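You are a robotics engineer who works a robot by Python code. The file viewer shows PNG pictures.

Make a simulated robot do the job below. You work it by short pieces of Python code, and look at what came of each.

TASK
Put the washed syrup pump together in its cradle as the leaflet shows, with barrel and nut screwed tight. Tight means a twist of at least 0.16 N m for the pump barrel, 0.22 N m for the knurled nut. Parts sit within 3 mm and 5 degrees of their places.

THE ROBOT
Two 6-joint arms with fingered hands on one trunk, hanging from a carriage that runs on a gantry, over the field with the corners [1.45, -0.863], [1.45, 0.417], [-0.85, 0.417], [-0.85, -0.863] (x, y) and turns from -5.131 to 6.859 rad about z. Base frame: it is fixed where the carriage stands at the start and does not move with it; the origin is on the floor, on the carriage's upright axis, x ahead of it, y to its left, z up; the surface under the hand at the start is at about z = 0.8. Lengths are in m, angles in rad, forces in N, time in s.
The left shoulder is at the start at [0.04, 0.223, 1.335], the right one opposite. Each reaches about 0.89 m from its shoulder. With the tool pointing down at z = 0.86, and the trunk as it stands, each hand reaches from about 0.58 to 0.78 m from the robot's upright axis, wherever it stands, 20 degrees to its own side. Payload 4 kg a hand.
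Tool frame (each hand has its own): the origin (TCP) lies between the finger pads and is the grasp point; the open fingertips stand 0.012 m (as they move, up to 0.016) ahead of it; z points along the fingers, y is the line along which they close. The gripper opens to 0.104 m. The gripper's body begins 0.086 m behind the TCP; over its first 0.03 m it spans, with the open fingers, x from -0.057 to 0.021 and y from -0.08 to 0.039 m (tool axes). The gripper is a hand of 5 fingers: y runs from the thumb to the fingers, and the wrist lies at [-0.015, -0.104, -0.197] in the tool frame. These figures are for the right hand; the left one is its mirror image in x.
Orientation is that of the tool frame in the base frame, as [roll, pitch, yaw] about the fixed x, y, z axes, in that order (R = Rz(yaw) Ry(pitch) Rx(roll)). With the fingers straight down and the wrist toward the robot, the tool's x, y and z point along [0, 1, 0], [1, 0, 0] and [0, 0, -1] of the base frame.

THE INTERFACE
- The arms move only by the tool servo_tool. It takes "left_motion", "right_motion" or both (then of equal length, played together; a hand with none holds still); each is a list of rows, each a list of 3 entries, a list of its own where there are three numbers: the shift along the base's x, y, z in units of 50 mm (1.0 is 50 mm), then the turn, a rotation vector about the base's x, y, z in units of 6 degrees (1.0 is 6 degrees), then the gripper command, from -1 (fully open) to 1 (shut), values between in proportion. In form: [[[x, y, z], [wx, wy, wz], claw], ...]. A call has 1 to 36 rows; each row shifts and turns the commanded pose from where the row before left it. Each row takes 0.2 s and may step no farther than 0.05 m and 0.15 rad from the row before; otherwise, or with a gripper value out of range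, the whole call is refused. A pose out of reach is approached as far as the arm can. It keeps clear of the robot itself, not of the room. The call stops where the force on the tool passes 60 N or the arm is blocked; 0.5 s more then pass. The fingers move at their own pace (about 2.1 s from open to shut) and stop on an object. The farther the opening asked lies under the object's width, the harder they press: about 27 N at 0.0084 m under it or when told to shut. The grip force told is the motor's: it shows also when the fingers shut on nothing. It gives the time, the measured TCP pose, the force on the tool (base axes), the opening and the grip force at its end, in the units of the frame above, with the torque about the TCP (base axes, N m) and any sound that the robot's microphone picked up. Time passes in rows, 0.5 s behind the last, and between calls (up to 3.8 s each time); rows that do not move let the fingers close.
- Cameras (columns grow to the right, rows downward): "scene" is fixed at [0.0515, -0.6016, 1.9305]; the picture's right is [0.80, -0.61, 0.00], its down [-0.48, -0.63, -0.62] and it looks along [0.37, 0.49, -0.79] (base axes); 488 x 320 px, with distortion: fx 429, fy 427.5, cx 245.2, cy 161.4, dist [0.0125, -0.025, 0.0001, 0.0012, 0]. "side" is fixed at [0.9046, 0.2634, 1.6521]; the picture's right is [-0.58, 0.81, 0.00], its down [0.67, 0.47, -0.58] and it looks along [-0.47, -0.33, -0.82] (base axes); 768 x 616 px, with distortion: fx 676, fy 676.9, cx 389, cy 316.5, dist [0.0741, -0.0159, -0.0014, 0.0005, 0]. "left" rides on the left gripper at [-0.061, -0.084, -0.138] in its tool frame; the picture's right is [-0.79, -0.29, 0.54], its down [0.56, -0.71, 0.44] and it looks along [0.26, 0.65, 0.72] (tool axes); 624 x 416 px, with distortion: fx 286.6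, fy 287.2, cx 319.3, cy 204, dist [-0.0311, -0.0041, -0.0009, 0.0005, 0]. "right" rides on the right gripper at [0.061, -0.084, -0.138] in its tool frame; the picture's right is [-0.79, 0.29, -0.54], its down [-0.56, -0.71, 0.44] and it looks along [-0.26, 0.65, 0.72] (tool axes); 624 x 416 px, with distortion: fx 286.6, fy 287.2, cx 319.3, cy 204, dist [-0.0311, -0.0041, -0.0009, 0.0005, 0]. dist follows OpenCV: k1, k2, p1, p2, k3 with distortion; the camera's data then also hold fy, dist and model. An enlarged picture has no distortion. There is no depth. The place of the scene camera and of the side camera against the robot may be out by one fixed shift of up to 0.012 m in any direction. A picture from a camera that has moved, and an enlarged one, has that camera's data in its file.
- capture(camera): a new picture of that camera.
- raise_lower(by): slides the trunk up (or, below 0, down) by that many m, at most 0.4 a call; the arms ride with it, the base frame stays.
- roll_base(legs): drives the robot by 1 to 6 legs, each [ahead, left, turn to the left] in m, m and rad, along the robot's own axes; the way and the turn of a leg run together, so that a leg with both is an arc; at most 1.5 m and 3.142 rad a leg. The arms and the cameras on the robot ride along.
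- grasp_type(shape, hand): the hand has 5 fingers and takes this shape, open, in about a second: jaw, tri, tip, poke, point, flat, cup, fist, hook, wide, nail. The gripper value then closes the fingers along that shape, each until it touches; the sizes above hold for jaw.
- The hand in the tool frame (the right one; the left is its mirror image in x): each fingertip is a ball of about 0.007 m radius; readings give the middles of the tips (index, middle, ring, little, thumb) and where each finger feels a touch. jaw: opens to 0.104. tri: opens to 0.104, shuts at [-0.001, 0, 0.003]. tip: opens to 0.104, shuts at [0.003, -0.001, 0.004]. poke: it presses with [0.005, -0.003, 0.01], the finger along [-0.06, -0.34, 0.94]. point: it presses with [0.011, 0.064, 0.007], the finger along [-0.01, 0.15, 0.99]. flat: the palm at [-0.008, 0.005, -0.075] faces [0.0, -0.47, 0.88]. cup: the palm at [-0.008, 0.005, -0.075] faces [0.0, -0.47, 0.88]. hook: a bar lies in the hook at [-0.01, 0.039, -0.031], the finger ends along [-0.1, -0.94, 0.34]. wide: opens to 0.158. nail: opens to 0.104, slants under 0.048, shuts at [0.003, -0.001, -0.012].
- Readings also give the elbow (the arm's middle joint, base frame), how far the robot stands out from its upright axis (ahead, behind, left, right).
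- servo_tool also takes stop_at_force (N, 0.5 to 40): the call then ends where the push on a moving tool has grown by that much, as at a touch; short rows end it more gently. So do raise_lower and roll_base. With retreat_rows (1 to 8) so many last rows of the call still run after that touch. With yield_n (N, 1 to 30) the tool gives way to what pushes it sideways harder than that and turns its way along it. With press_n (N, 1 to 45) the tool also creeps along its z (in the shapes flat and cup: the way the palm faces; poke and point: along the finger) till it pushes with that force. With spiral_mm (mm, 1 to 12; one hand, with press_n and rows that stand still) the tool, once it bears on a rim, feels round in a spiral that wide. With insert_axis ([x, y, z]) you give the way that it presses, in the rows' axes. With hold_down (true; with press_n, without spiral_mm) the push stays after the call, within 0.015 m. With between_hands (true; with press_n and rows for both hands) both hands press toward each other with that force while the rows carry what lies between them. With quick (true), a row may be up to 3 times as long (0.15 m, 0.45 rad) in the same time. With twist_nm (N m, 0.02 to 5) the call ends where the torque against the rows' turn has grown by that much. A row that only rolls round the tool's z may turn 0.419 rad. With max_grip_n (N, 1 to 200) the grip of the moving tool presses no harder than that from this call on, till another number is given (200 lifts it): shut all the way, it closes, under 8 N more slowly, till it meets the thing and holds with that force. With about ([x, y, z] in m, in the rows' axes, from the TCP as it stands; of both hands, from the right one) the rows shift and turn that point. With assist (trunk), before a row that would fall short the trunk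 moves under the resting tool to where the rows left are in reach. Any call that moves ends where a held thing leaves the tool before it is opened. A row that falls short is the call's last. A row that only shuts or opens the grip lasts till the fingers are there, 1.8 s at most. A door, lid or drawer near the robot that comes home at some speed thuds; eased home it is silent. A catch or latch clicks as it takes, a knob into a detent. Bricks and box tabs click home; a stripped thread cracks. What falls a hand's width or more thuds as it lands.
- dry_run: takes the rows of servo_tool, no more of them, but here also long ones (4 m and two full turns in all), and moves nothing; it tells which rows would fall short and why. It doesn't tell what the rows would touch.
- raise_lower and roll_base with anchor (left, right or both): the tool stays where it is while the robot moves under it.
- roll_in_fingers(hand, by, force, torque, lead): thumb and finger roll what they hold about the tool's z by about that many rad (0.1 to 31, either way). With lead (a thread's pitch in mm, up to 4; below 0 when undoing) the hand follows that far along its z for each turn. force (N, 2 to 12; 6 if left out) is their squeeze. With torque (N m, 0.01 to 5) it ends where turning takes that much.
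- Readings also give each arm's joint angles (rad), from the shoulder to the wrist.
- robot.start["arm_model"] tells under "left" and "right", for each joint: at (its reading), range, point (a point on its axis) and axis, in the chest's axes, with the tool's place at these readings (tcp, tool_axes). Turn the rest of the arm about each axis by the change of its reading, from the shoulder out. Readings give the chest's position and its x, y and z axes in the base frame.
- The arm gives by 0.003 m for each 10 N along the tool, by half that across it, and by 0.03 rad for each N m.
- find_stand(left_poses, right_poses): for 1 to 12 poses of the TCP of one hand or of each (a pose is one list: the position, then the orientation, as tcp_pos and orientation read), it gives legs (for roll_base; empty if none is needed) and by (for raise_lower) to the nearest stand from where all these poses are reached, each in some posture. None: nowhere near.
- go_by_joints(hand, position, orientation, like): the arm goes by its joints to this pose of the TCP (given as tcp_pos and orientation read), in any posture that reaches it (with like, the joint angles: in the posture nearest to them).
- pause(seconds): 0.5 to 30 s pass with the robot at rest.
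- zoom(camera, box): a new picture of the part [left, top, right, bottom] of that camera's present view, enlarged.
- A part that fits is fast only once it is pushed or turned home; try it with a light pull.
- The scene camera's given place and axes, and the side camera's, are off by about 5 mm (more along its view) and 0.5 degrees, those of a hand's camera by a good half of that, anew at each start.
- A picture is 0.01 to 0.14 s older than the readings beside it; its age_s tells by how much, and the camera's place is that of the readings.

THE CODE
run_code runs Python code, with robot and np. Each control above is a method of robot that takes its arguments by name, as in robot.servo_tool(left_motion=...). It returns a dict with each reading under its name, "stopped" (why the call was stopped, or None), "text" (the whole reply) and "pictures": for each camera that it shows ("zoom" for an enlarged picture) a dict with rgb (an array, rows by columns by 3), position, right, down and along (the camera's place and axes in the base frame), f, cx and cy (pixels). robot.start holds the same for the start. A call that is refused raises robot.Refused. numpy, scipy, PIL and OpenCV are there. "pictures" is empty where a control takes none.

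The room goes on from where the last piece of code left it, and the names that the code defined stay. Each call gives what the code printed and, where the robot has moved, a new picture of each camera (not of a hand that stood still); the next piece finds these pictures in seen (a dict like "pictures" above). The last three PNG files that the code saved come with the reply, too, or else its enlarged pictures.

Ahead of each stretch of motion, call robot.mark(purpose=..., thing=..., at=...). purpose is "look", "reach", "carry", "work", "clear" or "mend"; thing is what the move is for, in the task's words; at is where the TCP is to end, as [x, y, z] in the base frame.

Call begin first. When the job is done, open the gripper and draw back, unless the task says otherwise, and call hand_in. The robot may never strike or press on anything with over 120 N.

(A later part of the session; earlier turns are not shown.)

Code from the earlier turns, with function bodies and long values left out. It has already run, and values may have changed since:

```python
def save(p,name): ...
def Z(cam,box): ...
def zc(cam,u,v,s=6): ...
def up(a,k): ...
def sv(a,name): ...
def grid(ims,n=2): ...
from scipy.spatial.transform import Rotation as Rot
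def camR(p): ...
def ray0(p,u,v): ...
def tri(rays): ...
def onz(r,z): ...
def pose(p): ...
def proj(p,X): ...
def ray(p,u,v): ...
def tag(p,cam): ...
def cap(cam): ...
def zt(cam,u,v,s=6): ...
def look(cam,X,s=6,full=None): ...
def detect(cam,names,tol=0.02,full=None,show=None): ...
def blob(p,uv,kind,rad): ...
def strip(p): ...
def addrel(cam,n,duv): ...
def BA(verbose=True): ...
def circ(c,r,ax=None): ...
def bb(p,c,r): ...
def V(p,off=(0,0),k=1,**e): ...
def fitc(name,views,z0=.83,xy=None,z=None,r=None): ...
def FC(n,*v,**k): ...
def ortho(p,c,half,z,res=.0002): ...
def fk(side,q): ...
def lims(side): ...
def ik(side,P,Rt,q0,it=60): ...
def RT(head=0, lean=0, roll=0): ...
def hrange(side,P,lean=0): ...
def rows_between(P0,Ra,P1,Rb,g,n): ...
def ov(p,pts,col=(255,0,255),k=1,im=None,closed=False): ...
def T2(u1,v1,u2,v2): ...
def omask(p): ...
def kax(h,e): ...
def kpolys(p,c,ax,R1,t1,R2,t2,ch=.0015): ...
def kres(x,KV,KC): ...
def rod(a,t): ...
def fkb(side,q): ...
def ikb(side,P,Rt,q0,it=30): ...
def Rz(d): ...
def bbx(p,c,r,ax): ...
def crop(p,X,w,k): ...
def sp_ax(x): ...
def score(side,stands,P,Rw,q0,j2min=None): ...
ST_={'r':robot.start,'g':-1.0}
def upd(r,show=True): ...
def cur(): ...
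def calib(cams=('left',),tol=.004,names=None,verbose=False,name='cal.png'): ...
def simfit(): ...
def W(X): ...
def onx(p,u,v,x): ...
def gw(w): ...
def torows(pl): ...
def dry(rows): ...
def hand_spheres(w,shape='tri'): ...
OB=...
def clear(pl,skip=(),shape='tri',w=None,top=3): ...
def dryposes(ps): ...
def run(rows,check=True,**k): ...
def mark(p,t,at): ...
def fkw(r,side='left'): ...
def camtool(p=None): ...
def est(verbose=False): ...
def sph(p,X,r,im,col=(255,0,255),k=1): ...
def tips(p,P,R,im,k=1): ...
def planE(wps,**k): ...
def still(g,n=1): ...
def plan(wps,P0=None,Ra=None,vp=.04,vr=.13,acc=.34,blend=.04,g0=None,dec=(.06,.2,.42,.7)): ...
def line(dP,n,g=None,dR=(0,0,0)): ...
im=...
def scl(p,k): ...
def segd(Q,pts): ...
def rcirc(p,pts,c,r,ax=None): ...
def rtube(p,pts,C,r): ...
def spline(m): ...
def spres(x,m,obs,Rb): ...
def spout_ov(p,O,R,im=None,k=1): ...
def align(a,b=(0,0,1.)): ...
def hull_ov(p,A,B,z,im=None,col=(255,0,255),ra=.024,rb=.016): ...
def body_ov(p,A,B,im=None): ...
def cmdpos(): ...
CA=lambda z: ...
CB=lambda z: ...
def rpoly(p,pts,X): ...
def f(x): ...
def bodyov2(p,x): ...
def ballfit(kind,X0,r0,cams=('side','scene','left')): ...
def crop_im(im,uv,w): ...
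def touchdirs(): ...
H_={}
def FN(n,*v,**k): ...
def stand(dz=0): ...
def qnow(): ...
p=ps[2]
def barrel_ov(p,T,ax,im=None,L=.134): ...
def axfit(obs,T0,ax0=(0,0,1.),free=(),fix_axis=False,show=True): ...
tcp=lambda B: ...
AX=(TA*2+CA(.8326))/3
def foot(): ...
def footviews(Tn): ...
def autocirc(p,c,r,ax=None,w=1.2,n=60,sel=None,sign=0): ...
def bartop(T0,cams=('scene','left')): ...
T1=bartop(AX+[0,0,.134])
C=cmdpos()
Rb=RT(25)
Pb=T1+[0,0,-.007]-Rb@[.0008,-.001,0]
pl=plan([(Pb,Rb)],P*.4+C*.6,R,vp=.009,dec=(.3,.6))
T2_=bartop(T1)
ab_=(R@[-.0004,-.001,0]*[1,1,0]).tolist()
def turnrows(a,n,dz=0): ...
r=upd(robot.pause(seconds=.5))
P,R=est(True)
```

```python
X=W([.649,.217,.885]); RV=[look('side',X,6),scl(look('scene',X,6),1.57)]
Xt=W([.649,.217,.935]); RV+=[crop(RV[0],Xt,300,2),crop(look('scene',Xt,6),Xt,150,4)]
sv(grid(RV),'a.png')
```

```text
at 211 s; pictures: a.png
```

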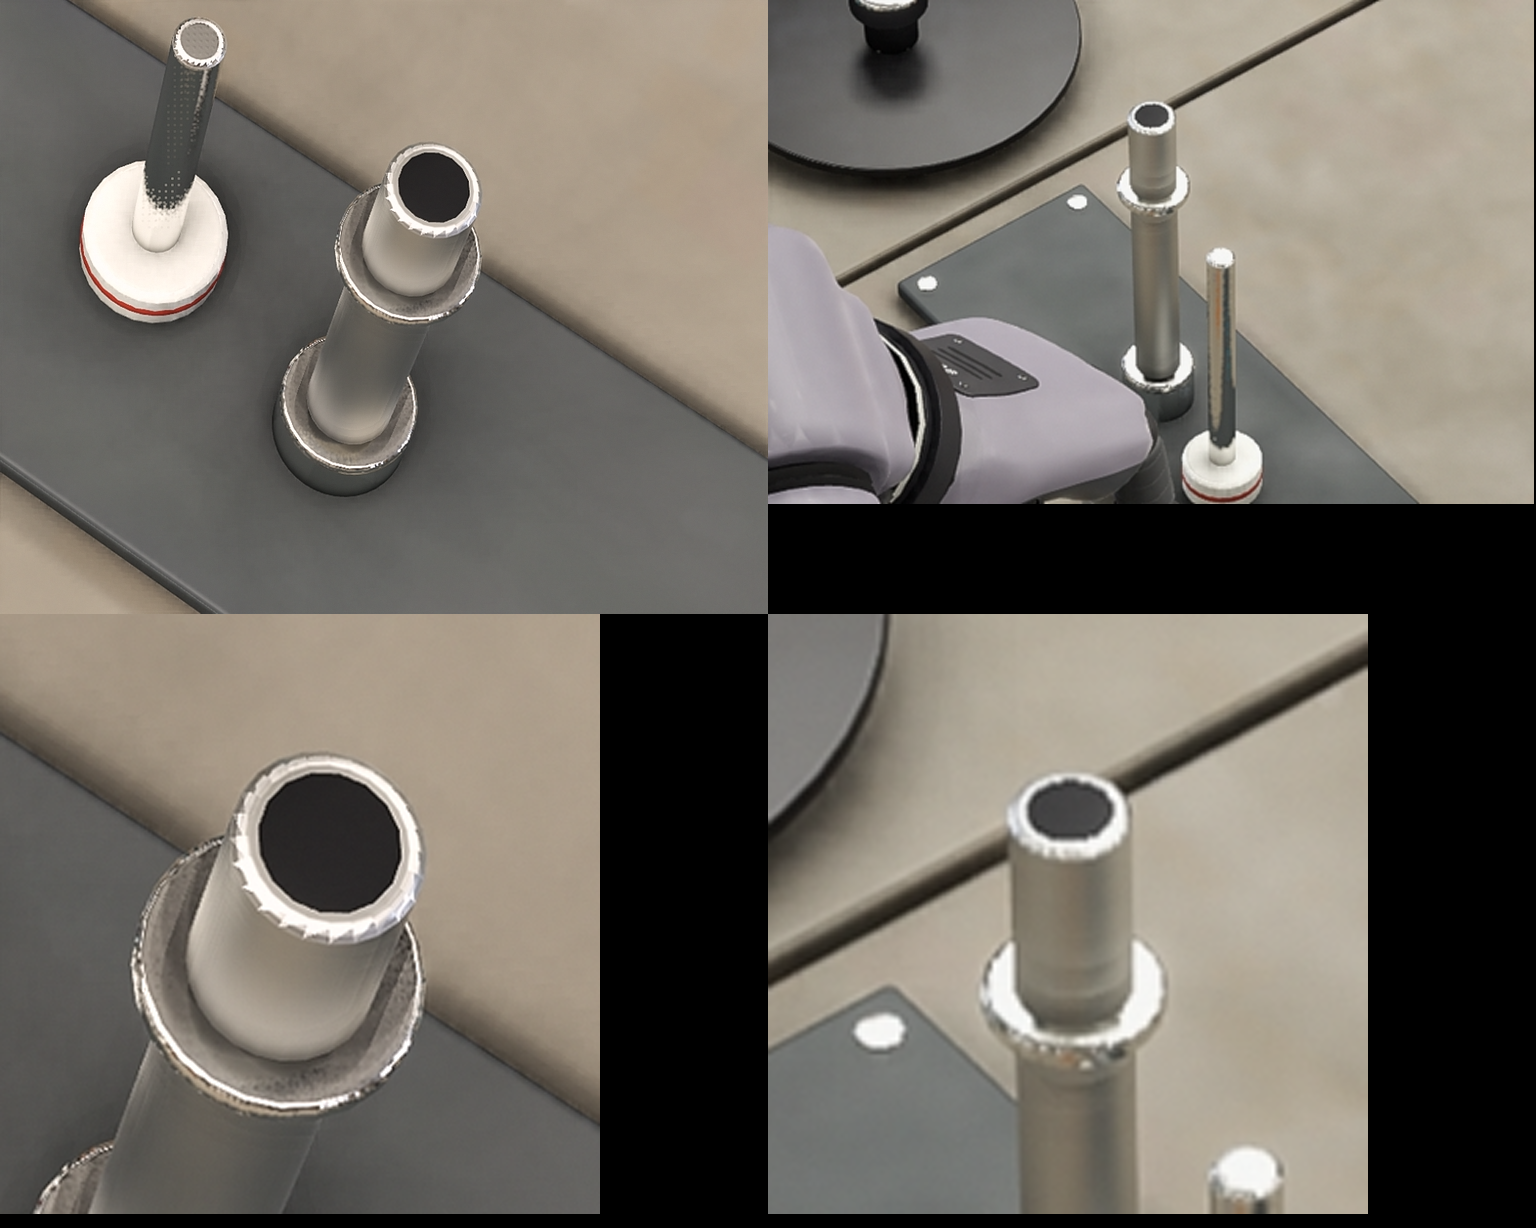

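```python
FN('rishole',V(RV[2],(0,614),L=258,R=403,T=772,B=913),V(RV[3],(768,614),L=1027,R=1114,T=782,B=840),z0=.95)
FN('risneck',V(RV[2],(0,614),L=187,B=1061),V(RV[3],(768,614),L=1017,R=1132,B=1027),xy=H_['rishole'],z0=.92)
FN('risfl',V(RV[2],(0,614),L=133,R=426,B=1108),V(RV[3],(768,614),L=980,R=1168,B=1052),z0=.92)
FN('risfoot',V(RV[0],L=280,R=418,B=470),V(RV[1],(768,0),1,L=1121,R=1194,B=393),z0=.83)
FN('risbot',V(RV[0],L=274,B=496),V(RV[1],(768,0),1,B=420,R=1194),xy=H_['risfoot'],z0=.81)
FN('plutop',V(RV[0],L=174,R=226,T=18,B=67),V(RV[1],(768,0),1,L=1206,R=1235,T=248,B=268),z0=.93)
FN('pistop',V(RV[0],L=84,R=228,T=160,B=296),V(RV[1],(768,0),1,L=1183,R=1263,T=430,B=486),z0=.83)
RTp=H_['rishole'][:3]
P,R=est(); C=cmdpos()
mark('clear','pump barrel',P+[0,0,.04])
r=run(still(gw(.05),1),check=False)
OB['pump']=('c',.4794,.0429,.023,.8,.968); Rb=RT(5)
Pb=np.r_[RTp[:2],H_['risneck'][2]+.013]-Rb@[.001,-.001,0]
print(Pb,clear([(Pb,Rb,gw(.028))],skip=('riser',)))
pl=plan([(P+[0,0,.04],R,gw(.05)),(Pb+[-.005,-.005,.06],Rb,gw(.028)),(Pb+[0,0,.035],Rb,gw(.028))],C,R,blend=.025); print(len(pl),clear(pl))
mark('reach','riser tube',Pb)
r=run(torows(pl)); calib(('left',),name=None); P,R=est(True); print('est-cmd',(P-cmdpos())*1000,pl[-1][0])
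T1=bartop(T1,('scene','side')); print('barrel top',(T1-AX)*1000)
ps=[look('left',RTp,3.5),look('side',CA(.86)-[0,.02,0],6)]
sv(grid([ov(p,circ(RTp,.006),(255,0,255),1,tips(p,P,R,None),True) for p in ps]),'a.png')
```

```text
rishole        [0.6496 0.218  0.9557] D=12.1 res 0.28
risneck        [0.6496 0.218  0.9224] D=16.4 res 0.26
risfl          [0.6494 0.2177 0.9229] D=26.1 res 0.12
risfoot        [0.6492 0.2176 0.8279] D=27.3 res 0.09
risbot         [0.6492 0.2176 0.8126] D=27.5 res 0.86
plutop         [0.6416 0.1682 0.9304] D=9.6 res 0.28
pistop         [0.6417 0.1678 0.8261] D=28.6 res 0.69
t 212.1 stopped None | P [0.4795 0.0423 0.9618] head 14.0 z [ 0.004 -0.001 -1.   ] F [-0.2, 0.0, 1.0] T [0.0, 0.01, 0.0] w 0.0506 gf 0.0
    left_mean force: [0.5, 0.69, 0.22]
    left joints allow a turn about the tool's z of: [2.618, -1.92]
[0.6507 0.2171 0.9354] [('plunger', np.float64(36.0), 0), ('rack', np.float64(113.5), 0), ('table', np.float64(121.5), 0)]
12 [('pump', np.float64(1.6), 0), ('riser', np.float64(7.2), 11), ('plunger', np.float64(49.5), 11)]
t 214.6 stopped None | P [0.6519 0.2176 0.9694] head 4.5 z [-0.001  0.002 -1.   ] F [-1.1, -0.3, 0.5] T [-0.01, -0.01, 0.01] w 0.0275 gf 0.0
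    left joints allow a turn about the tool's z of: [0.175, -0.873]
le r3 [ 0.5 -1.3]; 
resid mm rms 0.09 [('r3', 'scene', None, np.float64(0.54)), ('blue', 'scene', None, np.float64(0.25)), ('c4', 'left', ('left', 3), np.float64(0.23)), ('p3', 'scene', None, np.float64(0.2)), ('c4', 'left', ('left', 15), np.float64(0.18))]
read [0.6519 0.2176 0.9694] fk [0.6519 0.217  0.9712] cam [0.6509 0.2175 0.9695]
est-cmd [-0.014   1.1247 -0.4871] [0.6507 0.2171 0.9704]
top [0.4806 0.0429 0.9665] axis deg [-0.  0.] {} rms 0.14
   [('sc', 0.02, 0.18), ('si', -0.01, 0.06)]
barrel top [  0.3036  -0.5202 134.2999]
at 215 s; pictures: scene, left, side, a.png
```

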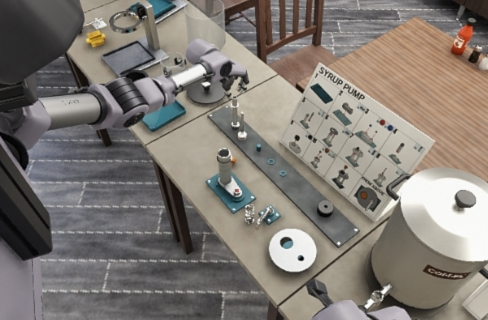

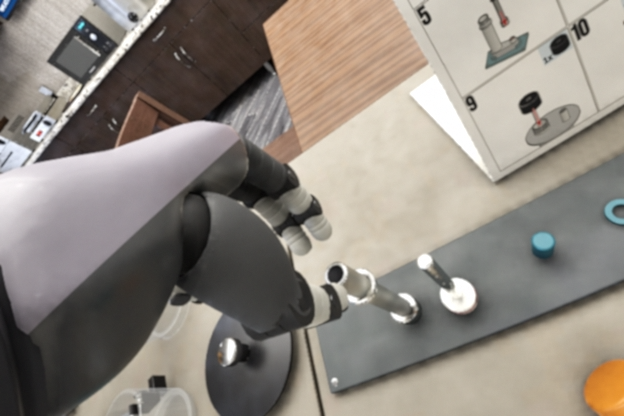

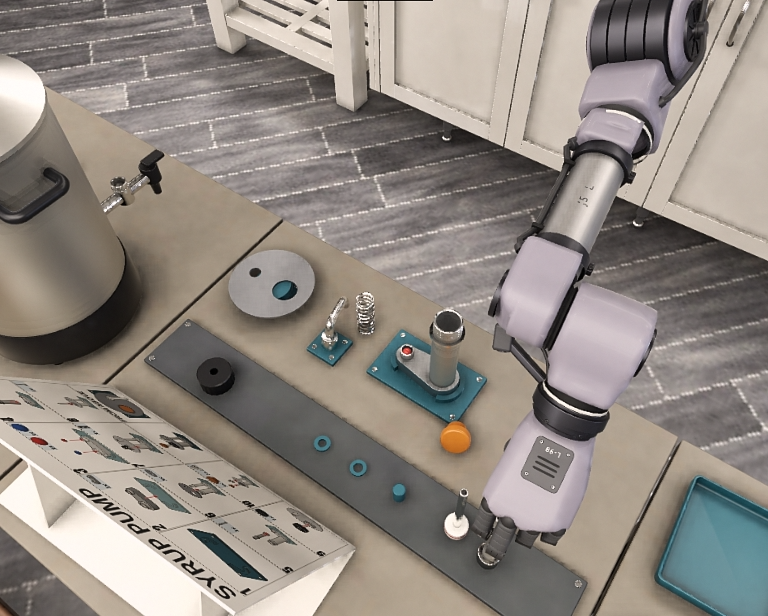

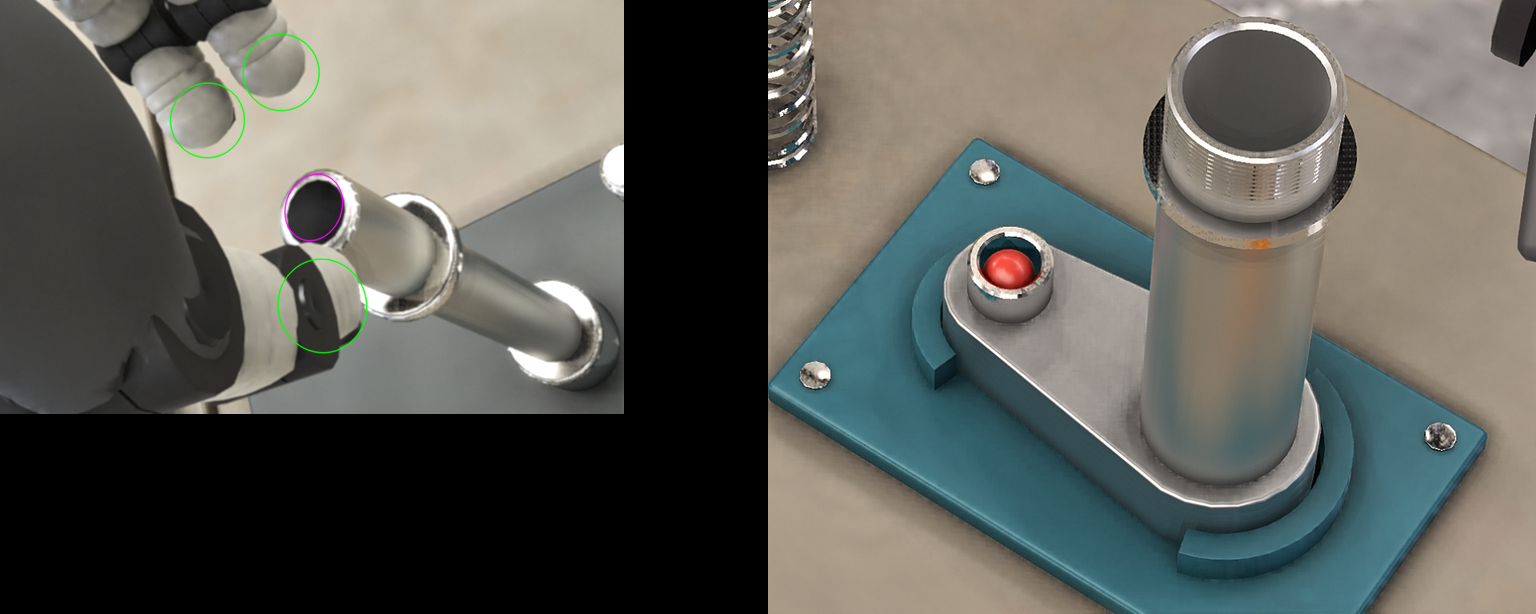

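```python
pB=crop(look('side',CB(.84),6),CB(.84),160,4); pB2=crop(look('scene',CB(.84),6),CB(.84),80,8)
sv(grid([pB,pB2]),'b.png')
P,R=est(); C=cmdpos()
pl=plan([(Pb+[-.0005,0,0],Rb)],P*.5+C*.5,R,vp=.009,dec=(.3,.6)); print(len(pl))
r=run(torows(pl)+still(1.0,2),stop_at_force=5,max_grip_n=16); print(r['left_fingertips']); touchdirs()
P,R=est(True); print(Pb)
def riser_ov(p,T,ax,im=None):
    for d,r_ in((0,.006),(.033,.013),(.1278,.01365),(.1448,.01365)): im=ov(p,circ(T-ax*d,r_,ax),(255,0,255),1,im,True)
    return im
ps=[scl(look('left',RTp-[0,0,.04],2.8),1.23),look('side',RTp-[0,0,.08],6),scl(look('scene',RTp-[0,0,.07],6),1.57)]
sv(grid([riser_ov(p,RTp,np.array([0,0,1.])) for p in ps]),'a.png')
```

```text
7
Traceback (most recent call last):
  File "code76", line 6, in <module>
    r=run(torows(pl)+still(1.0,2),stop_at_force=5,max_grip_n=16); print(r['left_fingertips']); touchdirs()
  File "code25", line 8, in run
    if 'every row is in reach' not in t: raise RuntimeError(t)
                                         ^^^^^^^^^^^^^^^^^^^^^
RuntimeError: left hand would fall short: row 6 (row 6: the arm is stretched; short by 0.004 m and 0.0 rad; the last pose is in reach with the trunk moved by -0.15 m; with assist the robot looks for a place from which the rows are in reach)
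at 215 s; pictures: scene, side, b.png
```

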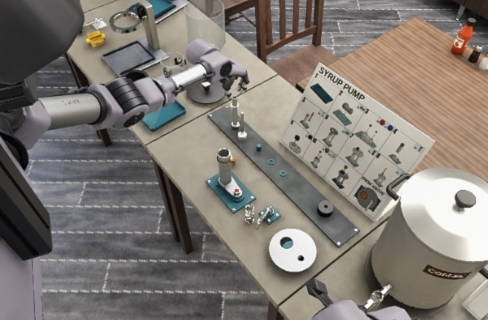

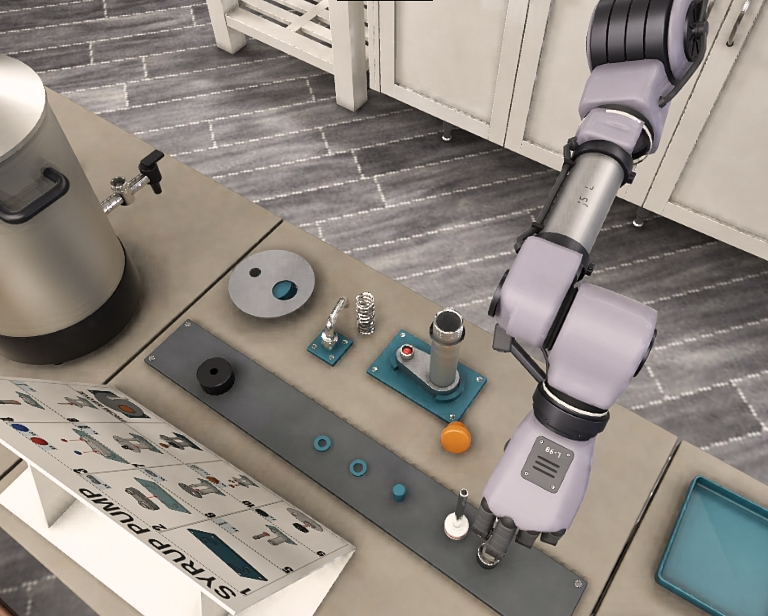

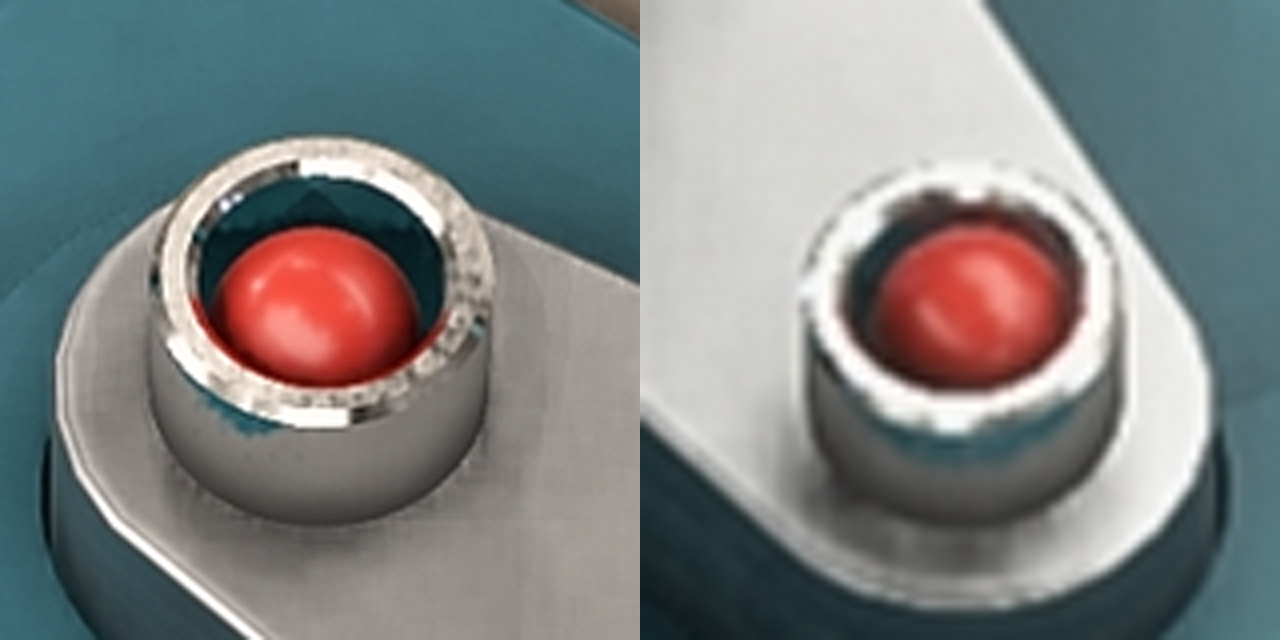

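```python
FN('bossB',V(pB,L=152,R=495,T=135,B=430),V(pB2,(640,0),L=801,R=1127,T=160,B=432),z0=.843)
FN('bossBbase',V(pB,L=148,R=488,B=526),V(pB2,(640,0),L=805,R=1124,B=526),z0=.832)
r=upd(robot.raise_lower(by=-0.034,stop_at_force=5)); P,R=est(True)
d=(Pb+[-.0005,0,0]-P)*[1,1,0]; print(d)
r=run(line(d,1,1.0)+still(1.0,2),max_grip_n=16); print(r['left_fingertips']); touchdirs()
P,R=est(True); print(Pb)
def riser_ov(p,T,ax,im=None):
    for d,r_ in((0,.006),(.033,.013),(.1278,.01365),(.1448,.01365)): im=ov(p,circ(T-ax*d,r_,ax),(255,0,255),1,im,True)
    return im
ps=[scl(look('left',RTp-[0,0,.04],2.8),1.23),look('side',RTp-[0,0,.08],6),scl(look('scene',RTp-[0,0,.07],6),1.57)]
sv(grid([riser_ov(p,RTp,np.array([0,0,1.])) for p in ps]),'a.png')
```

```text
bossB          [ 0.4796 -0.0171  0.8437] D=20.5 res 0.2
bossBbase      [ 0.4796 -0.0171  0.8327] D=20.3 res 0.04
t 217.3 stopped None | P [0.652  0.217  0.9363] head 4.5 z [-0.001  0.003 -1.   ] F [0.3, -0.2, 0.2] T [-0.02, 0.0, 0.02] w 0.0275 gf 0.1
read [0.652  0.217  0.9363] fk [0.6503 0.2162 0.9367] cam [0.6515 0.2155 0.9367]
[-0.0011  0.0009 -0.    ]
t 218.3 stopped None | P [0.6523 0.2182 0.936 ] head 4.5 z [-0.001  0.003 -1.   ] F [-0.8, 0.2, 0.8] T [0.01, -0.04, -0.01] w 0.0064 gf 8.6
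    left_mean force: [-0.22, 0.05, 0.28]
    left_touch: [[-0.0052, 0.0078, 0.0044], [0.0061, 0.0071, 0.0044], -, -, [0.0004, -0.0072, 0.0045]]
    left joints allow a turn about the tool's z of: [0.175, -0.873]
[[-0.0075, 0.0143, 0.0042], [0.0102, 0.0107, 0.0049], [0.0264, -0.0067, -0.0556], [0.0426, -0.0094, -0.0623], [0.0, -0.0125, 0.0037]]
0 touch [-5.2  7.8  4.4] offset [ 2.3 -6.5  0.2] down deg 2.0
1 touch [6.1 7.1 4.4] offset [-4.1 -3.6 -0.5] down deg -5.0
4 touch [ 0.4 -7.2  4.5] offset [0.4 5.3 0.8] down deg 9.0
read [0.6523 0.2182 0.936 ] fk [0.6498 0.217  0.9372] cam [0.6502 0.216  0.9369]
[0.6507 0.2171 0.9354]
at 218 s; pictures: scene, right, left, side, a.png
```

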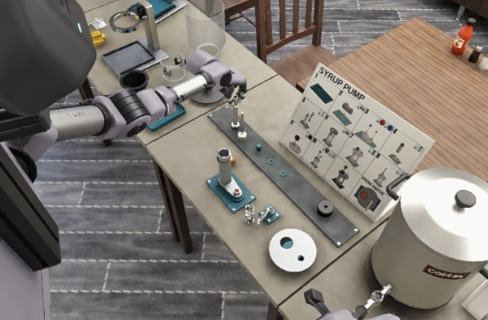

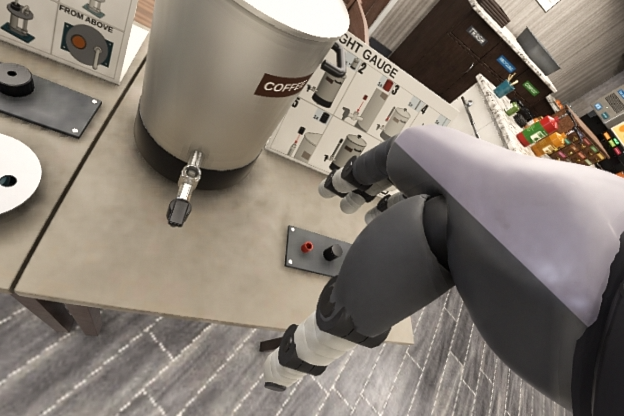

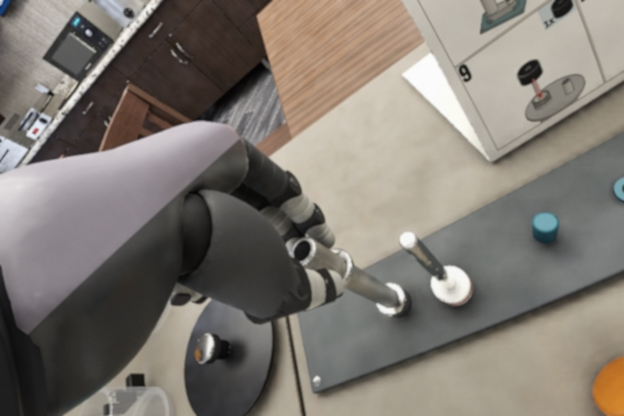

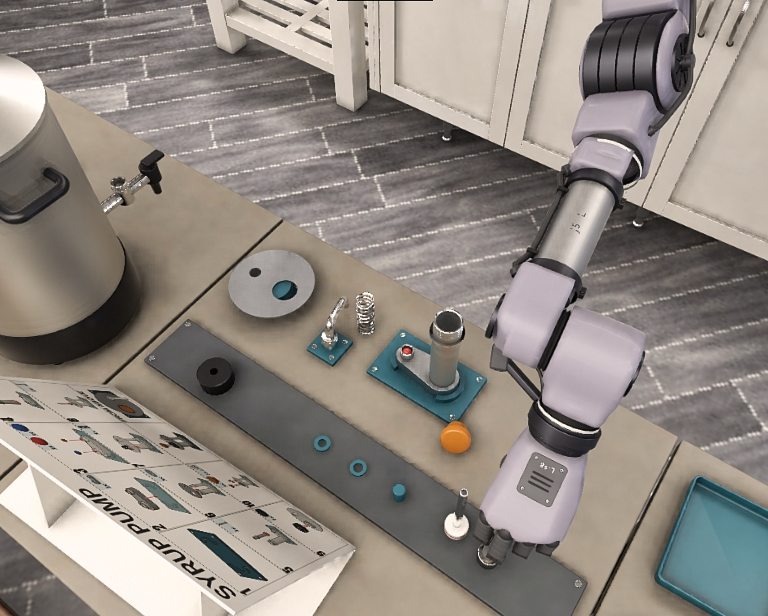

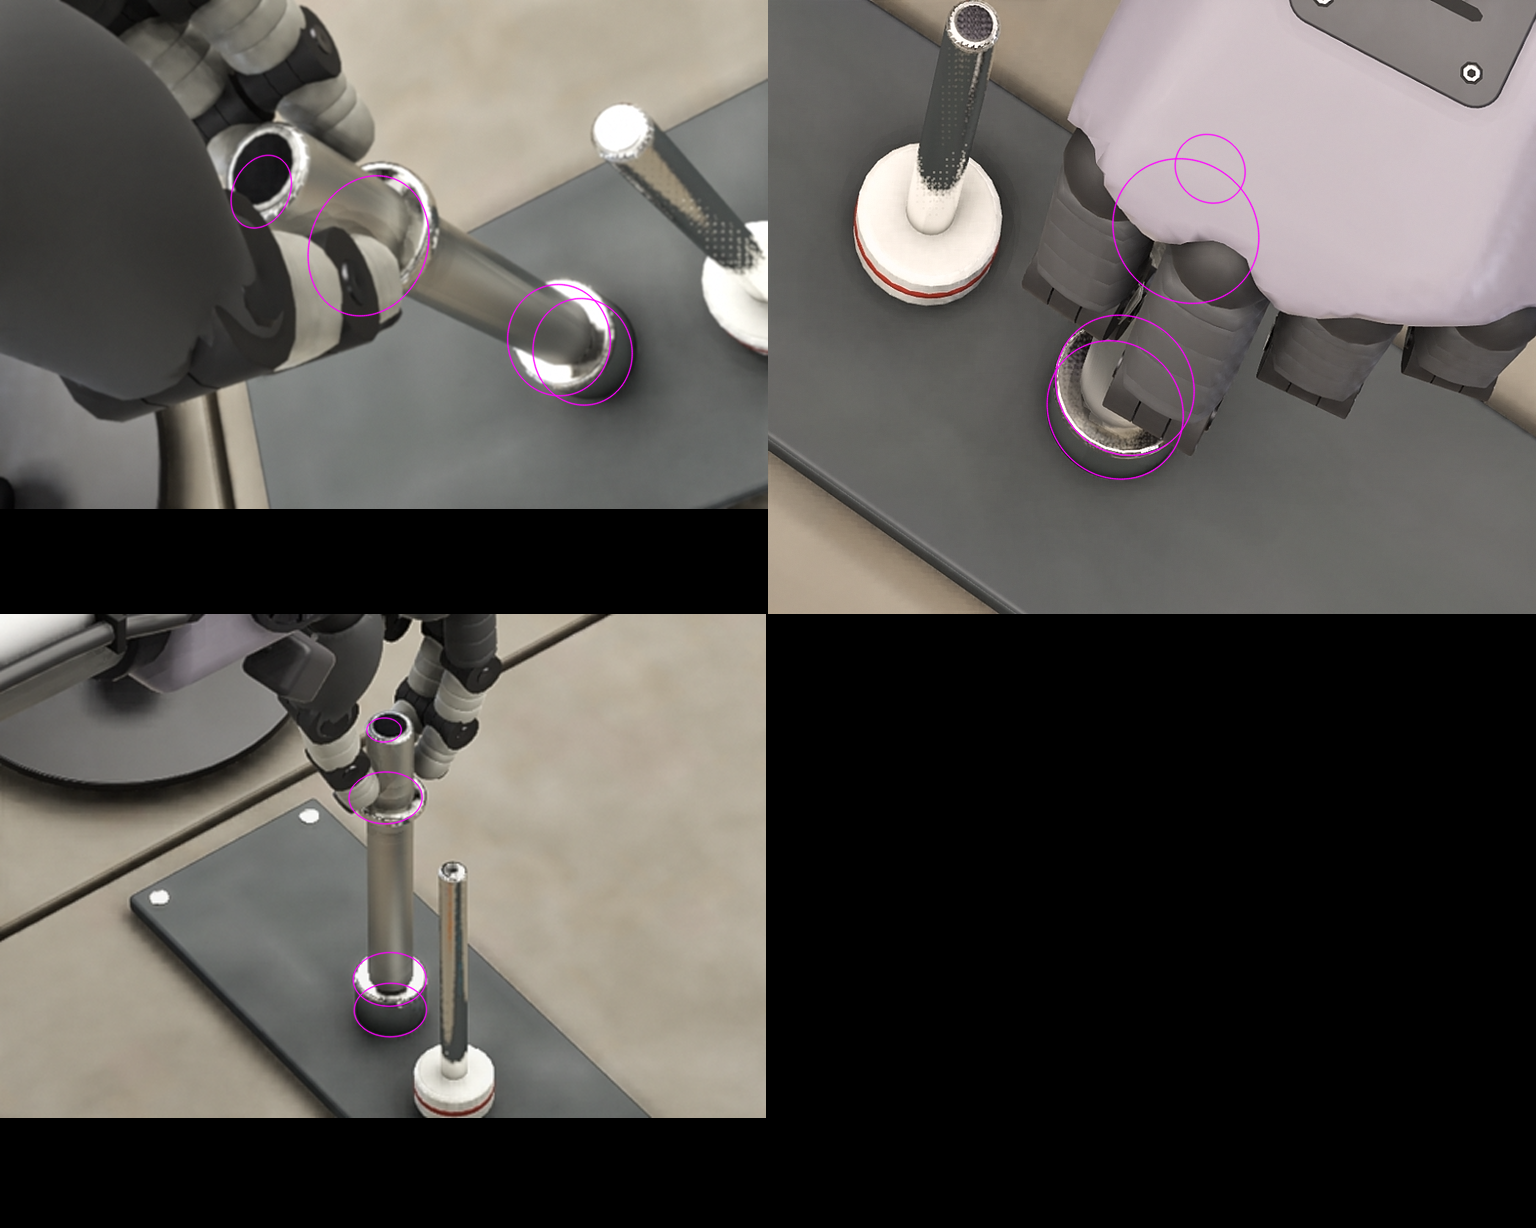

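```python
import inspect
print(cur()); print(cmdpos()); print(ST_)
print(OB)
```

```text
(array([0.6523, 0.2182, 0.936 ]), array([[-0.0791,  0.9969, -0.0008],
       [ 0.9969,  0.0791,  0.0029],
       [ 0.003 , -0.0006, -1.    ]]))
[0.6504 0.2177 0.9366]
{'r': {'stopped': None, 'text': "clock: 218.3\nleft_tcp_pos: [0.6523, 0.2182, 0.936]\nleft_orientation: [-3.141, -0.003, 1.65]\nleft_force: [-0.8, 0.2, 0.8]\nleft_mean force: [-0.22, 0.05, 0.28]\nleft_torque: [0.01, -0.04, -0.01]\nleft_width: 0.0064\nleft_finger_force: 8.6\nleft_shape: tri\nleft_fingertips: [[-0.0075, 0.0143, 0.0042], [0.0102, 0.0107, 0.0049], [0.0264, -0.0067, -0.0556], [0.0426, -0.0094, -0.0623], [0.0, -0.0125, 0.0037]]\nleft_touch: [[-0.0052, 0.0078, 0.0044], [0.0061, 0.0071, 0.0044], -, -, [0.0004, -0.0072, 0.0045]]\nleft_joint angles: [0.661, 0.576, 0.0, 0.648, 0.497, -0.77, -0.084]\nleft_elbow: [0.259, 0.1094, 1.2083]\nright_tcp_pos: [0.341, -0.5795, 1.1572]\nright_orientation: [3.14, -0.006, 1.247]\nright_force: [0.0, -0.3, -0.2]\nright_mean force: [0.26, 0.14, -0.19]\nright_torque: [0.02, 0.0, 0.02]\nright_width: 0.1038\nright_finger_force: 0.0\nright_shape: jaw\nright_fingertips: [[0.0106, 0.0585, 0.0026], [-0.0099, 0.059, 0.0036], [-0.0315, 0.0583, -0.0001], [-0.0549, 0.0545, -0.0176], [-0.0004, -0.0591, 0.0016]]\nright_joint angles: [0.469, 0.295, 0.0, 1.991, -2.84, 1.794, -3.011]\nright_elbow: [0.0063, -0.5794, 1.1419]\nleft joints allow a turn about the tool's z of: [0.175, -0.873]\ntrunk travel left (down, up): [-0.754, 0.046]\nrobot x, y, heading: [-0.1018, -0.2071, -0.319]\nstands out: [0.625, 0.094, 0.704, 0.385]\nchest position: [-0.0999, -0.2067, 1.4223]\nchest axes: [[0.9495, -0.3138, 0.0], [0.3138, 0.9495, 0.0001], [-0.0001, 0.0, 1.0]]", 'clock': 218.3, 'left_tcp_pos': [0.6523, 0.2182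, 0.936], 'left_orientation': [-3.141, -0.003, 1.65], 'left_force': [-0.8, 0.2, 0.8], 'left_mean force': [-0.22, 0.05, 0.28], 'left_torque': [0.01, -0.04, -0.01], 'left_width': 0.0064, 'left_finger_force': 8.6, 'left_shape': 'tri', 'left_fingertips': [[-0.0075, 0.0143, 0.0042], [0.0102, 0.0107, 0.0049], [0.0264, -0.0067, -0.0556], [0.0426, -0.0094, -0.0623], [0.0, -0.0125, 0.0037]], 'left_touch': [[-0.0052, 0.0078, 0.0044], [0.0061, 0.0071, 0.0044], None, None, [0.0004, -0.0072, 0.0045]], 'left_joint angles': [0.661, 0.576, 0.0, 0.648, 0.497, -0.77, -0.084], 'left_elbow': [0.259, 0.1094, 1.2083], 'right_tcp_pos': [0.341, -0.5795, 1.1572], 'right_orientation': [3.14, -0.006, 1.247], 'right_force': [0.0, -0.3, -0.2], 'right_mean force': [0.26, 0.14, -0.19], 'right_torque': [0.02, 0.0, 0.02], 'right_width': 0.1038, 'right_finger_force': 0.0, 'right_shape': 'jaw', 'right_fingertips': [[0.0106, 0.0585, 0.0026], [-0.0099, 0.059, 0.0036], [-0.0315, 0.0583, -0.0001], [-0.0549, 0.0545, -0.0176], [-0.0004, -0.0591, 0.0016]], 'right_joint angles': [0.469, 0.295, 0.0, 1.991, -2.84, 1.794, -3.011], 'right_elbow': [0.0063, -0.5794, 1.1419], "left joints allow a turn about the tool's z of": [0.175, -0.873], 'trunk travel left (down, up)': [-0.754, 0.046], 'robot x, y, heading': [-0.1018, -0.2071, -0.319], 'stands out': [0.625, 0.094, 0.704, 0.385], 'chest position': [-0.0999, -0.2067, 1.4223], 'chest axes': [[0.9495, -0.3138, 0.0], [0.3138, 0.9495, 0.0001], [-0.0001, 0.0, 1.0]], 'pictures': {}}, 'g': 1.0}
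{'riser': ('c', 0.649, 0.217, 0.0135, 0.8, 0.955), 'plunger': ('c', 0.641, 0.167, 0.006, 0.8, 0.931), 'spring': ('c', 0.4607, -0.1045, 0.013, 0.8, 0.877), 'lid': ('c', 0.4897, -0.2627, 0.066, 0.8, 0.829), 'nut': ('c', 0.658, -0.22, 0.025, 0.8, 0.836), 'knob': ('c', 0.543, 0.105, 0.024, 0.8, 0.844), 'pegR': ('c', 0.6495, 0.087, 0.008, 0.8, 0.836), 'bodyA': ('c', 0.4794, 0.0429, 0.024, 0.8, 0.8446), 'bodyB': ('c', 0.4794, -0.0171, 0.016, 0.8, 0.8446), 'cradle': ('b', 0.4354, 0.5234, -0.057, 0.091, 0.8106), 'rack': ('b', 0.605, 0.693, -0.332, 0.326, 0.8106), 'pegplate': ('b', 0.4955, 0.5435, -0.152, -0.104, 0.8106), 'table': ('b', 0.366, 1.0, -1.0, 1.0, 0.8026), 'urn': ('c', 0.69, -0.52, 0.16, 0.8, 1.25), 'leaflet': ('b', 0.73, 0.9, -0.34, 0.09, 0.86), 'spoutS': ('c', 0.5195, -0.128, 0.012, 0.8, 0.86), 'pump': ('c', 0.4794, 0.0429, 0.023, 0.8, 0.968)}
at 218 s; pictures: scene, side
```

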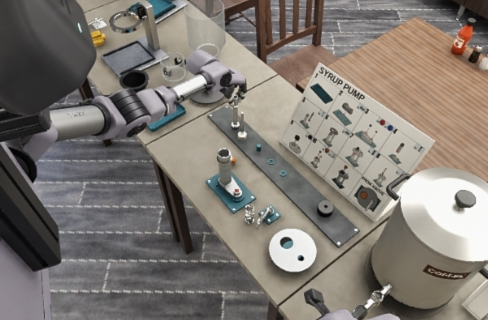

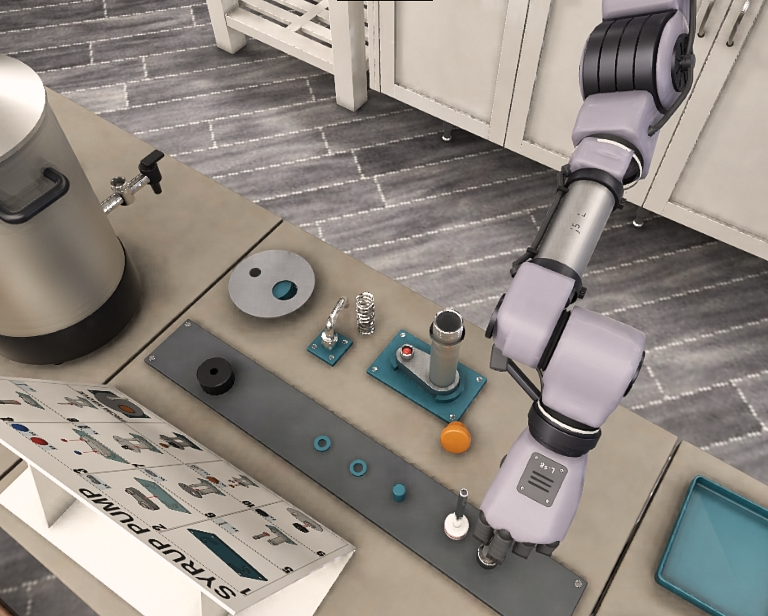

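```python
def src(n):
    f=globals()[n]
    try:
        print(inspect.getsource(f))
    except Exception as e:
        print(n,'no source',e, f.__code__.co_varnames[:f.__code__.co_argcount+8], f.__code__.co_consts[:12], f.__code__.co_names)
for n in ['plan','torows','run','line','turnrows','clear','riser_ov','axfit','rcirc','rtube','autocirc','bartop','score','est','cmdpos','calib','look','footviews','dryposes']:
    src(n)
```

```text
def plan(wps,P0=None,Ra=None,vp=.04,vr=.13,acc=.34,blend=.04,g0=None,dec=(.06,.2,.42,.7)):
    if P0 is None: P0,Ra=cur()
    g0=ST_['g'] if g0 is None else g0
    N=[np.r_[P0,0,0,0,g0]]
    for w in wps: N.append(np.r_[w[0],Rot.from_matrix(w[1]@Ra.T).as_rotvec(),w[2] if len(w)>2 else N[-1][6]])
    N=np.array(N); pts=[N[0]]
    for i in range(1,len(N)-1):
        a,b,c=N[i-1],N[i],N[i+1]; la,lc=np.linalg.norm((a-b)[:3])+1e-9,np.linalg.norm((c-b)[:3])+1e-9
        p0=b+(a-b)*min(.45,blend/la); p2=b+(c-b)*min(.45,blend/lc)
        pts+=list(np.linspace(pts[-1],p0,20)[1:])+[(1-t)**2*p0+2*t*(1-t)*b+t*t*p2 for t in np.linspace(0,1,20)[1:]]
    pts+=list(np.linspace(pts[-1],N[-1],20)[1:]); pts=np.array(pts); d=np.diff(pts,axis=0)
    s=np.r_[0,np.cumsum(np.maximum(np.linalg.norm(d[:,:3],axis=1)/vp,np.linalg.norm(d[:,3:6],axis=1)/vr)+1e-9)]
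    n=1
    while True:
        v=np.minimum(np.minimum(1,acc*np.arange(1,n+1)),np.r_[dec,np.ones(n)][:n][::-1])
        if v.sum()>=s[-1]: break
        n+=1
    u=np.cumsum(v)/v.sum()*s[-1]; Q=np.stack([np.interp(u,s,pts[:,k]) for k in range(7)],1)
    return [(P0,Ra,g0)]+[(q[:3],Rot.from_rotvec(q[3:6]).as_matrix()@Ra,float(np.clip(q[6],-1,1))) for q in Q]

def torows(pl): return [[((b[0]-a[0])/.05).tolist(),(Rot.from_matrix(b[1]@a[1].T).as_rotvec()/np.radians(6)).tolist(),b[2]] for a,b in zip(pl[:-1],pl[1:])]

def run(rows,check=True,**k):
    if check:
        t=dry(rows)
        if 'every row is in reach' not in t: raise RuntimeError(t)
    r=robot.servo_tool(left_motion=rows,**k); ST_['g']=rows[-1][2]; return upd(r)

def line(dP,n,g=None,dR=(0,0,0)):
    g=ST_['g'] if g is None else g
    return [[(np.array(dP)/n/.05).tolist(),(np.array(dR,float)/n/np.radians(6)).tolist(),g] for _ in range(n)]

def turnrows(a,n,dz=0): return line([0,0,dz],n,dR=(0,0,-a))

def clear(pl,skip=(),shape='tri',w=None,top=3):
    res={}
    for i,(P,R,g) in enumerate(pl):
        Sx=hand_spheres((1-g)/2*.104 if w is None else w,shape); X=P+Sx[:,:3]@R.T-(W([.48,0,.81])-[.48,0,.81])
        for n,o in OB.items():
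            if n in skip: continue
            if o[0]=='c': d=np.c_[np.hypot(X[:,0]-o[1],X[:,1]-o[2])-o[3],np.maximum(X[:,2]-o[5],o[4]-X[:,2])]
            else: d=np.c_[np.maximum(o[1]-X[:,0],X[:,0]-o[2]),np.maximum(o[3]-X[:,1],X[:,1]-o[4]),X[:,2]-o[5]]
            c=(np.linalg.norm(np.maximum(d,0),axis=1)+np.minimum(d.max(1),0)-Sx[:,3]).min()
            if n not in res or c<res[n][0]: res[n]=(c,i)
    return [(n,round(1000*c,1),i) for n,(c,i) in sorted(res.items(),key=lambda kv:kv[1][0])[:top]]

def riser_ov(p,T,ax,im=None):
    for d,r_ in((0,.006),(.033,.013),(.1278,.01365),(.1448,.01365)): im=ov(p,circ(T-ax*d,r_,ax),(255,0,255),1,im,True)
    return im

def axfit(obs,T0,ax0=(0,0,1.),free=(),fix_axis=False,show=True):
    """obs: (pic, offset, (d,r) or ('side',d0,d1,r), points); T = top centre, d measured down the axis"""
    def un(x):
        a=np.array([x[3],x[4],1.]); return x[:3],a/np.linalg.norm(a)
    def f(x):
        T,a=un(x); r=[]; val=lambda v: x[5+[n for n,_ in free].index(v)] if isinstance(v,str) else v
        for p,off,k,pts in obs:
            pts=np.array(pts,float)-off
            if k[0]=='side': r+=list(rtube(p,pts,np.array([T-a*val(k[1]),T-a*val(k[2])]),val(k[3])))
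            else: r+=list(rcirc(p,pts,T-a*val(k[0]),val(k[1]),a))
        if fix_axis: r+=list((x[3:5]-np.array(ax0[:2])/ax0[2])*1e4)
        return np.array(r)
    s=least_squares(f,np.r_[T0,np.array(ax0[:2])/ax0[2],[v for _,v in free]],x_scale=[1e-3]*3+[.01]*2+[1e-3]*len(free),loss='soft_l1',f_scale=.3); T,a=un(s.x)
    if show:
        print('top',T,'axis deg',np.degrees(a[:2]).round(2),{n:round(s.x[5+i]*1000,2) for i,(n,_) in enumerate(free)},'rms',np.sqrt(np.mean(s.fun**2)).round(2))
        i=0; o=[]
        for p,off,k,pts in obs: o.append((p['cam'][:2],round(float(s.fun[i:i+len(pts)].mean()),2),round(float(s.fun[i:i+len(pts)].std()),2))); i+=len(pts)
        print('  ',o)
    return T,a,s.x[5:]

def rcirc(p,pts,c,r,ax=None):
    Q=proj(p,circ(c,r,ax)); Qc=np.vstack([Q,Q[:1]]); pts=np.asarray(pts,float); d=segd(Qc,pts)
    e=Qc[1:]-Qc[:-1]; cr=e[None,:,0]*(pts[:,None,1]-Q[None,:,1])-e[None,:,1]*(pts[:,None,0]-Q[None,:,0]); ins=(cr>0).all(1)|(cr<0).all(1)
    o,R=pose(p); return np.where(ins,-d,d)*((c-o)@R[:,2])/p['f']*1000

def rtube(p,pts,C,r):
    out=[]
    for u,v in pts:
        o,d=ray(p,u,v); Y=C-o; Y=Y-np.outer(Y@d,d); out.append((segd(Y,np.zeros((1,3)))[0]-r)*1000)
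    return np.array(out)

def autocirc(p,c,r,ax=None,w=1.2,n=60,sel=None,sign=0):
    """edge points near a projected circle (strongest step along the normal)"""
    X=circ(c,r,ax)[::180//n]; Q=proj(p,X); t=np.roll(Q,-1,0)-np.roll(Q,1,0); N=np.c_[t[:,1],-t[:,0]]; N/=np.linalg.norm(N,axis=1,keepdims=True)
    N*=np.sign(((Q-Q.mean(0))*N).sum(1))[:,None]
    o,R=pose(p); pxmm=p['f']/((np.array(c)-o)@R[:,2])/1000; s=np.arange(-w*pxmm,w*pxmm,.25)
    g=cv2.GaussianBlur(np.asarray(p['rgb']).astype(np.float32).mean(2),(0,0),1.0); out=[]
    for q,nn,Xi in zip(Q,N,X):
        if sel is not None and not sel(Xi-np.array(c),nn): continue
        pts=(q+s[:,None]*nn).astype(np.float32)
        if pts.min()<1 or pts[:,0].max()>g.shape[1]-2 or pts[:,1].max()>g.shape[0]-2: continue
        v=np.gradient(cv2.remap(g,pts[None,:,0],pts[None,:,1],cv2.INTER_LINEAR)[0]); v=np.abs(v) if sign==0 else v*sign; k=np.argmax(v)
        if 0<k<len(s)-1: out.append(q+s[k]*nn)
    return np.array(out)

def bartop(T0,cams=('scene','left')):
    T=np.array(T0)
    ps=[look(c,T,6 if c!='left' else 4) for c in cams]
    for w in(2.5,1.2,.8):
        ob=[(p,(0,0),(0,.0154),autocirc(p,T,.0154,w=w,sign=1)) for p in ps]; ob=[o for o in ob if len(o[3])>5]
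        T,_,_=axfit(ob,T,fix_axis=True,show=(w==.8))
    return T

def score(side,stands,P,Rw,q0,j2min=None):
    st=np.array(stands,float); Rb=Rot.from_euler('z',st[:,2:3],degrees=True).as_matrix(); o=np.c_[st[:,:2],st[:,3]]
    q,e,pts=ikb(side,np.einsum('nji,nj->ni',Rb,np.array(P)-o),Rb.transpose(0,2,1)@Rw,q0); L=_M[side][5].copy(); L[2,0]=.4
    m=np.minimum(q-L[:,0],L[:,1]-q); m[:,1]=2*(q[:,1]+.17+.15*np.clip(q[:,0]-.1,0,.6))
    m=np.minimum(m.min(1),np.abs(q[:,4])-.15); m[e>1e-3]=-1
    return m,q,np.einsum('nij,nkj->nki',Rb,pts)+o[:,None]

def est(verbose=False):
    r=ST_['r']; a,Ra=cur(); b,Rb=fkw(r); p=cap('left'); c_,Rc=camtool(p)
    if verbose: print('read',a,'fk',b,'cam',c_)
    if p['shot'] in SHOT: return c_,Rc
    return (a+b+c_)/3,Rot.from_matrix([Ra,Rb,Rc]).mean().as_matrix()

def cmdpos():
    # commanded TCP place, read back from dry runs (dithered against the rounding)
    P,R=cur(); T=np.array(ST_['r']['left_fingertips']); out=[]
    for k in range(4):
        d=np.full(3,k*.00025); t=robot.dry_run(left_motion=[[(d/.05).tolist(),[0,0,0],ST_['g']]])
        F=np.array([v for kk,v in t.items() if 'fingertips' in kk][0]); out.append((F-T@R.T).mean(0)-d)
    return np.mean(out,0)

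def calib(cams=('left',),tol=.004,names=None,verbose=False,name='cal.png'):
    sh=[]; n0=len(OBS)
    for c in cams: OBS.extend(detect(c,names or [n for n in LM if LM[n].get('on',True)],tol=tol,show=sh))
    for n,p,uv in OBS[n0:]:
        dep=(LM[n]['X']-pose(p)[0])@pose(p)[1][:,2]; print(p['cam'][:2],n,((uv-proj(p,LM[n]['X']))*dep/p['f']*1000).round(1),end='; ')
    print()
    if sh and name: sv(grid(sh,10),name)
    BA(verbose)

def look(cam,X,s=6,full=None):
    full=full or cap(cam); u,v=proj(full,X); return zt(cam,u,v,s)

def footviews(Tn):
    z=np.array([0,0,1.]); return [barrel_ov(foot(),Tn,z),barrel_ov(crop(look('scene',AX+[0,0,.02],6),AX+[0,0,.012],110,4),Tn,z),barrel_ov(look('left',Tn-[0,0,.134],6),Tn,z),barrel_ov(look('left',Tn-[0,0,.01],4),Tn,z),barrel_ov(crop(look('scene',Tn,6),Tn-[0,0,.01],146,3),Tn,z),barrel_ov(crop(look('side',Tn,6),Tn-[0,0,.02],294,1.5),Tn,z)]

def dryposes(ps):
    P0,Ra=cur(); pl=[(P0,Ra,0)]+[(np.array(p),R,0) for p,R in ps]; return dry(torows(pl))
at 218 s; pictures: none, as the robot has not moved
```

```python
def clear_held(pl,S,skip=(),top=4,i0=0):
    # dense check of spheres S (tool frame) along a plan
    res={}
    for i in range(i0,len(pl)-1):
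        for t in (0,.25,.5,.75,1):
            P=pl[i][0]*(1-t)+pl[i+1][0]*t; R=Rot.from_rotvec(t*Rot.from_matrix(pl[i+1][1]@pl[i][1].T).as_rotvec()).as_matrix()@pl[i][1]
            X=P+S[:,:3]@R.T-(W([.48,0,.81])-[.48,0,.81])
            for n,o in OB.items():
                if n in skip: continue
                if o[0]=='c': d=np.c_[np.hypot(X[:,0]-o[1],X[:,1]-o[2])-o[3],np.maximum(X[:,2]-o[5],o[4]-X[:,2])]
                else: d=np.c_[np.maximum(o[1]-X[:,0],X[:,0]-o[2]),np.maximum(o[3]-X[:,1],X[:,1]-o[4]),X[:,2]-o[5]]
                c=(np.linalg.norm(np.maximum(d,0),axis=1)+np.minimum(d.max(1),0)-S[:,3]).min()
                if n not in res or c<res[n][0]: res[n]=(c,i)
    return [(n,round(1000*c,1),i) for n,(c,i) in sorted(res.items(),key=lambda kv:kv[1][0])[:top]]
P0=cmdpos(); _,Ra=cur(); Ra=RT(4.5)
B=H_['bossB']; print(B, AX, T1)
SR=np.array([[0,0,z,.0137] for z in np.linspace(0.012,.112,11)])
for hd in (4.5,-10,-20):
    wps=[(P0+[-.002,0,.05],Ra),(np.array([.585,.195,1.005]),RT(2)),(np.array([.555,-.005,1.005]),RT((hd+2)/2)),(np.array([B[0]+.002,B[1]-.001,.985]),RT(hd))]
    pl=plan(wps,P0,Ra,vp=.035,blend=.04)
    print(hd,len(pl)-1,clear(pl,skip=('riser',),w=.016),clear_held(pl,SR,skip=('riser','rack','table')))
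    print(dry(torows(pl))[:300])
p=cap('left'); im=riser_ov(p,RTp,np.array([0,0,1.])); sv(scl(im,2),'a.png')
```

```text
[ 0.4796 -0.0171  0.8437  0.0103] [0.4803 0.0434 0.8322] [0.4806 0.0429 0.9665]
4.5 15 [('pump', np.float64(24.9), 15), ('plunger', np.float64(36.2), 0), ('rack', np.float64(114.7), 0)] [('bodyB', np.float64(14.9), 14), ('pump', np.float64(24.0), 12), ('plunger', np.float64(25.2), 3), ('bodyA', np.float64(33.4), 14)]
every row is in reach
-10 15 [('pump', np.float64(29.0), 15), ('plunger', np.float64(36.2), 0), ('rack', np.float64(114.7), 0)] [('bodyB', np.float64(14.9), 14), ('pump', np.float64(24.0), 12), ('plunger', np.float64(25.2), 3), ('bodyA', np.float64(33.4), 14)]
every row is in reach
-20 15 [('pump', np.float64(28.6), 13), ('plunger', np.float64(36.2), 0), ('rack', np.float64(114.7), 0)] [('bodyB', np.float64(14.9), 14), ('pump', np.float64(24.0), 12), ('plunger', np.float64(25.2), 3), ('bodyA', np.float64(33.4), 14)]
every row is in reach
Traceback (most recent call last):
  File "code80", line 23, in <module>
    p=cap('left'); im=riser_ov(p,RTp,np.array([0,0,1.])); sv(scl(im,2),'a.png')
                                                             ~~~^^^^^^
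  File "code32", line 4, in scl
    c=dict(p); c['rgb']=up(p['rgb'],k); c['f']=p['f']*k; c['cx']=(p['cx']+.5)*k-.5; c['cy']=(p['cy']+.5)*k-.5; return c
ValueError: dictionary update sequence element #0 has length 624; 2 is required
at 218 s; pictures: scene, side
```

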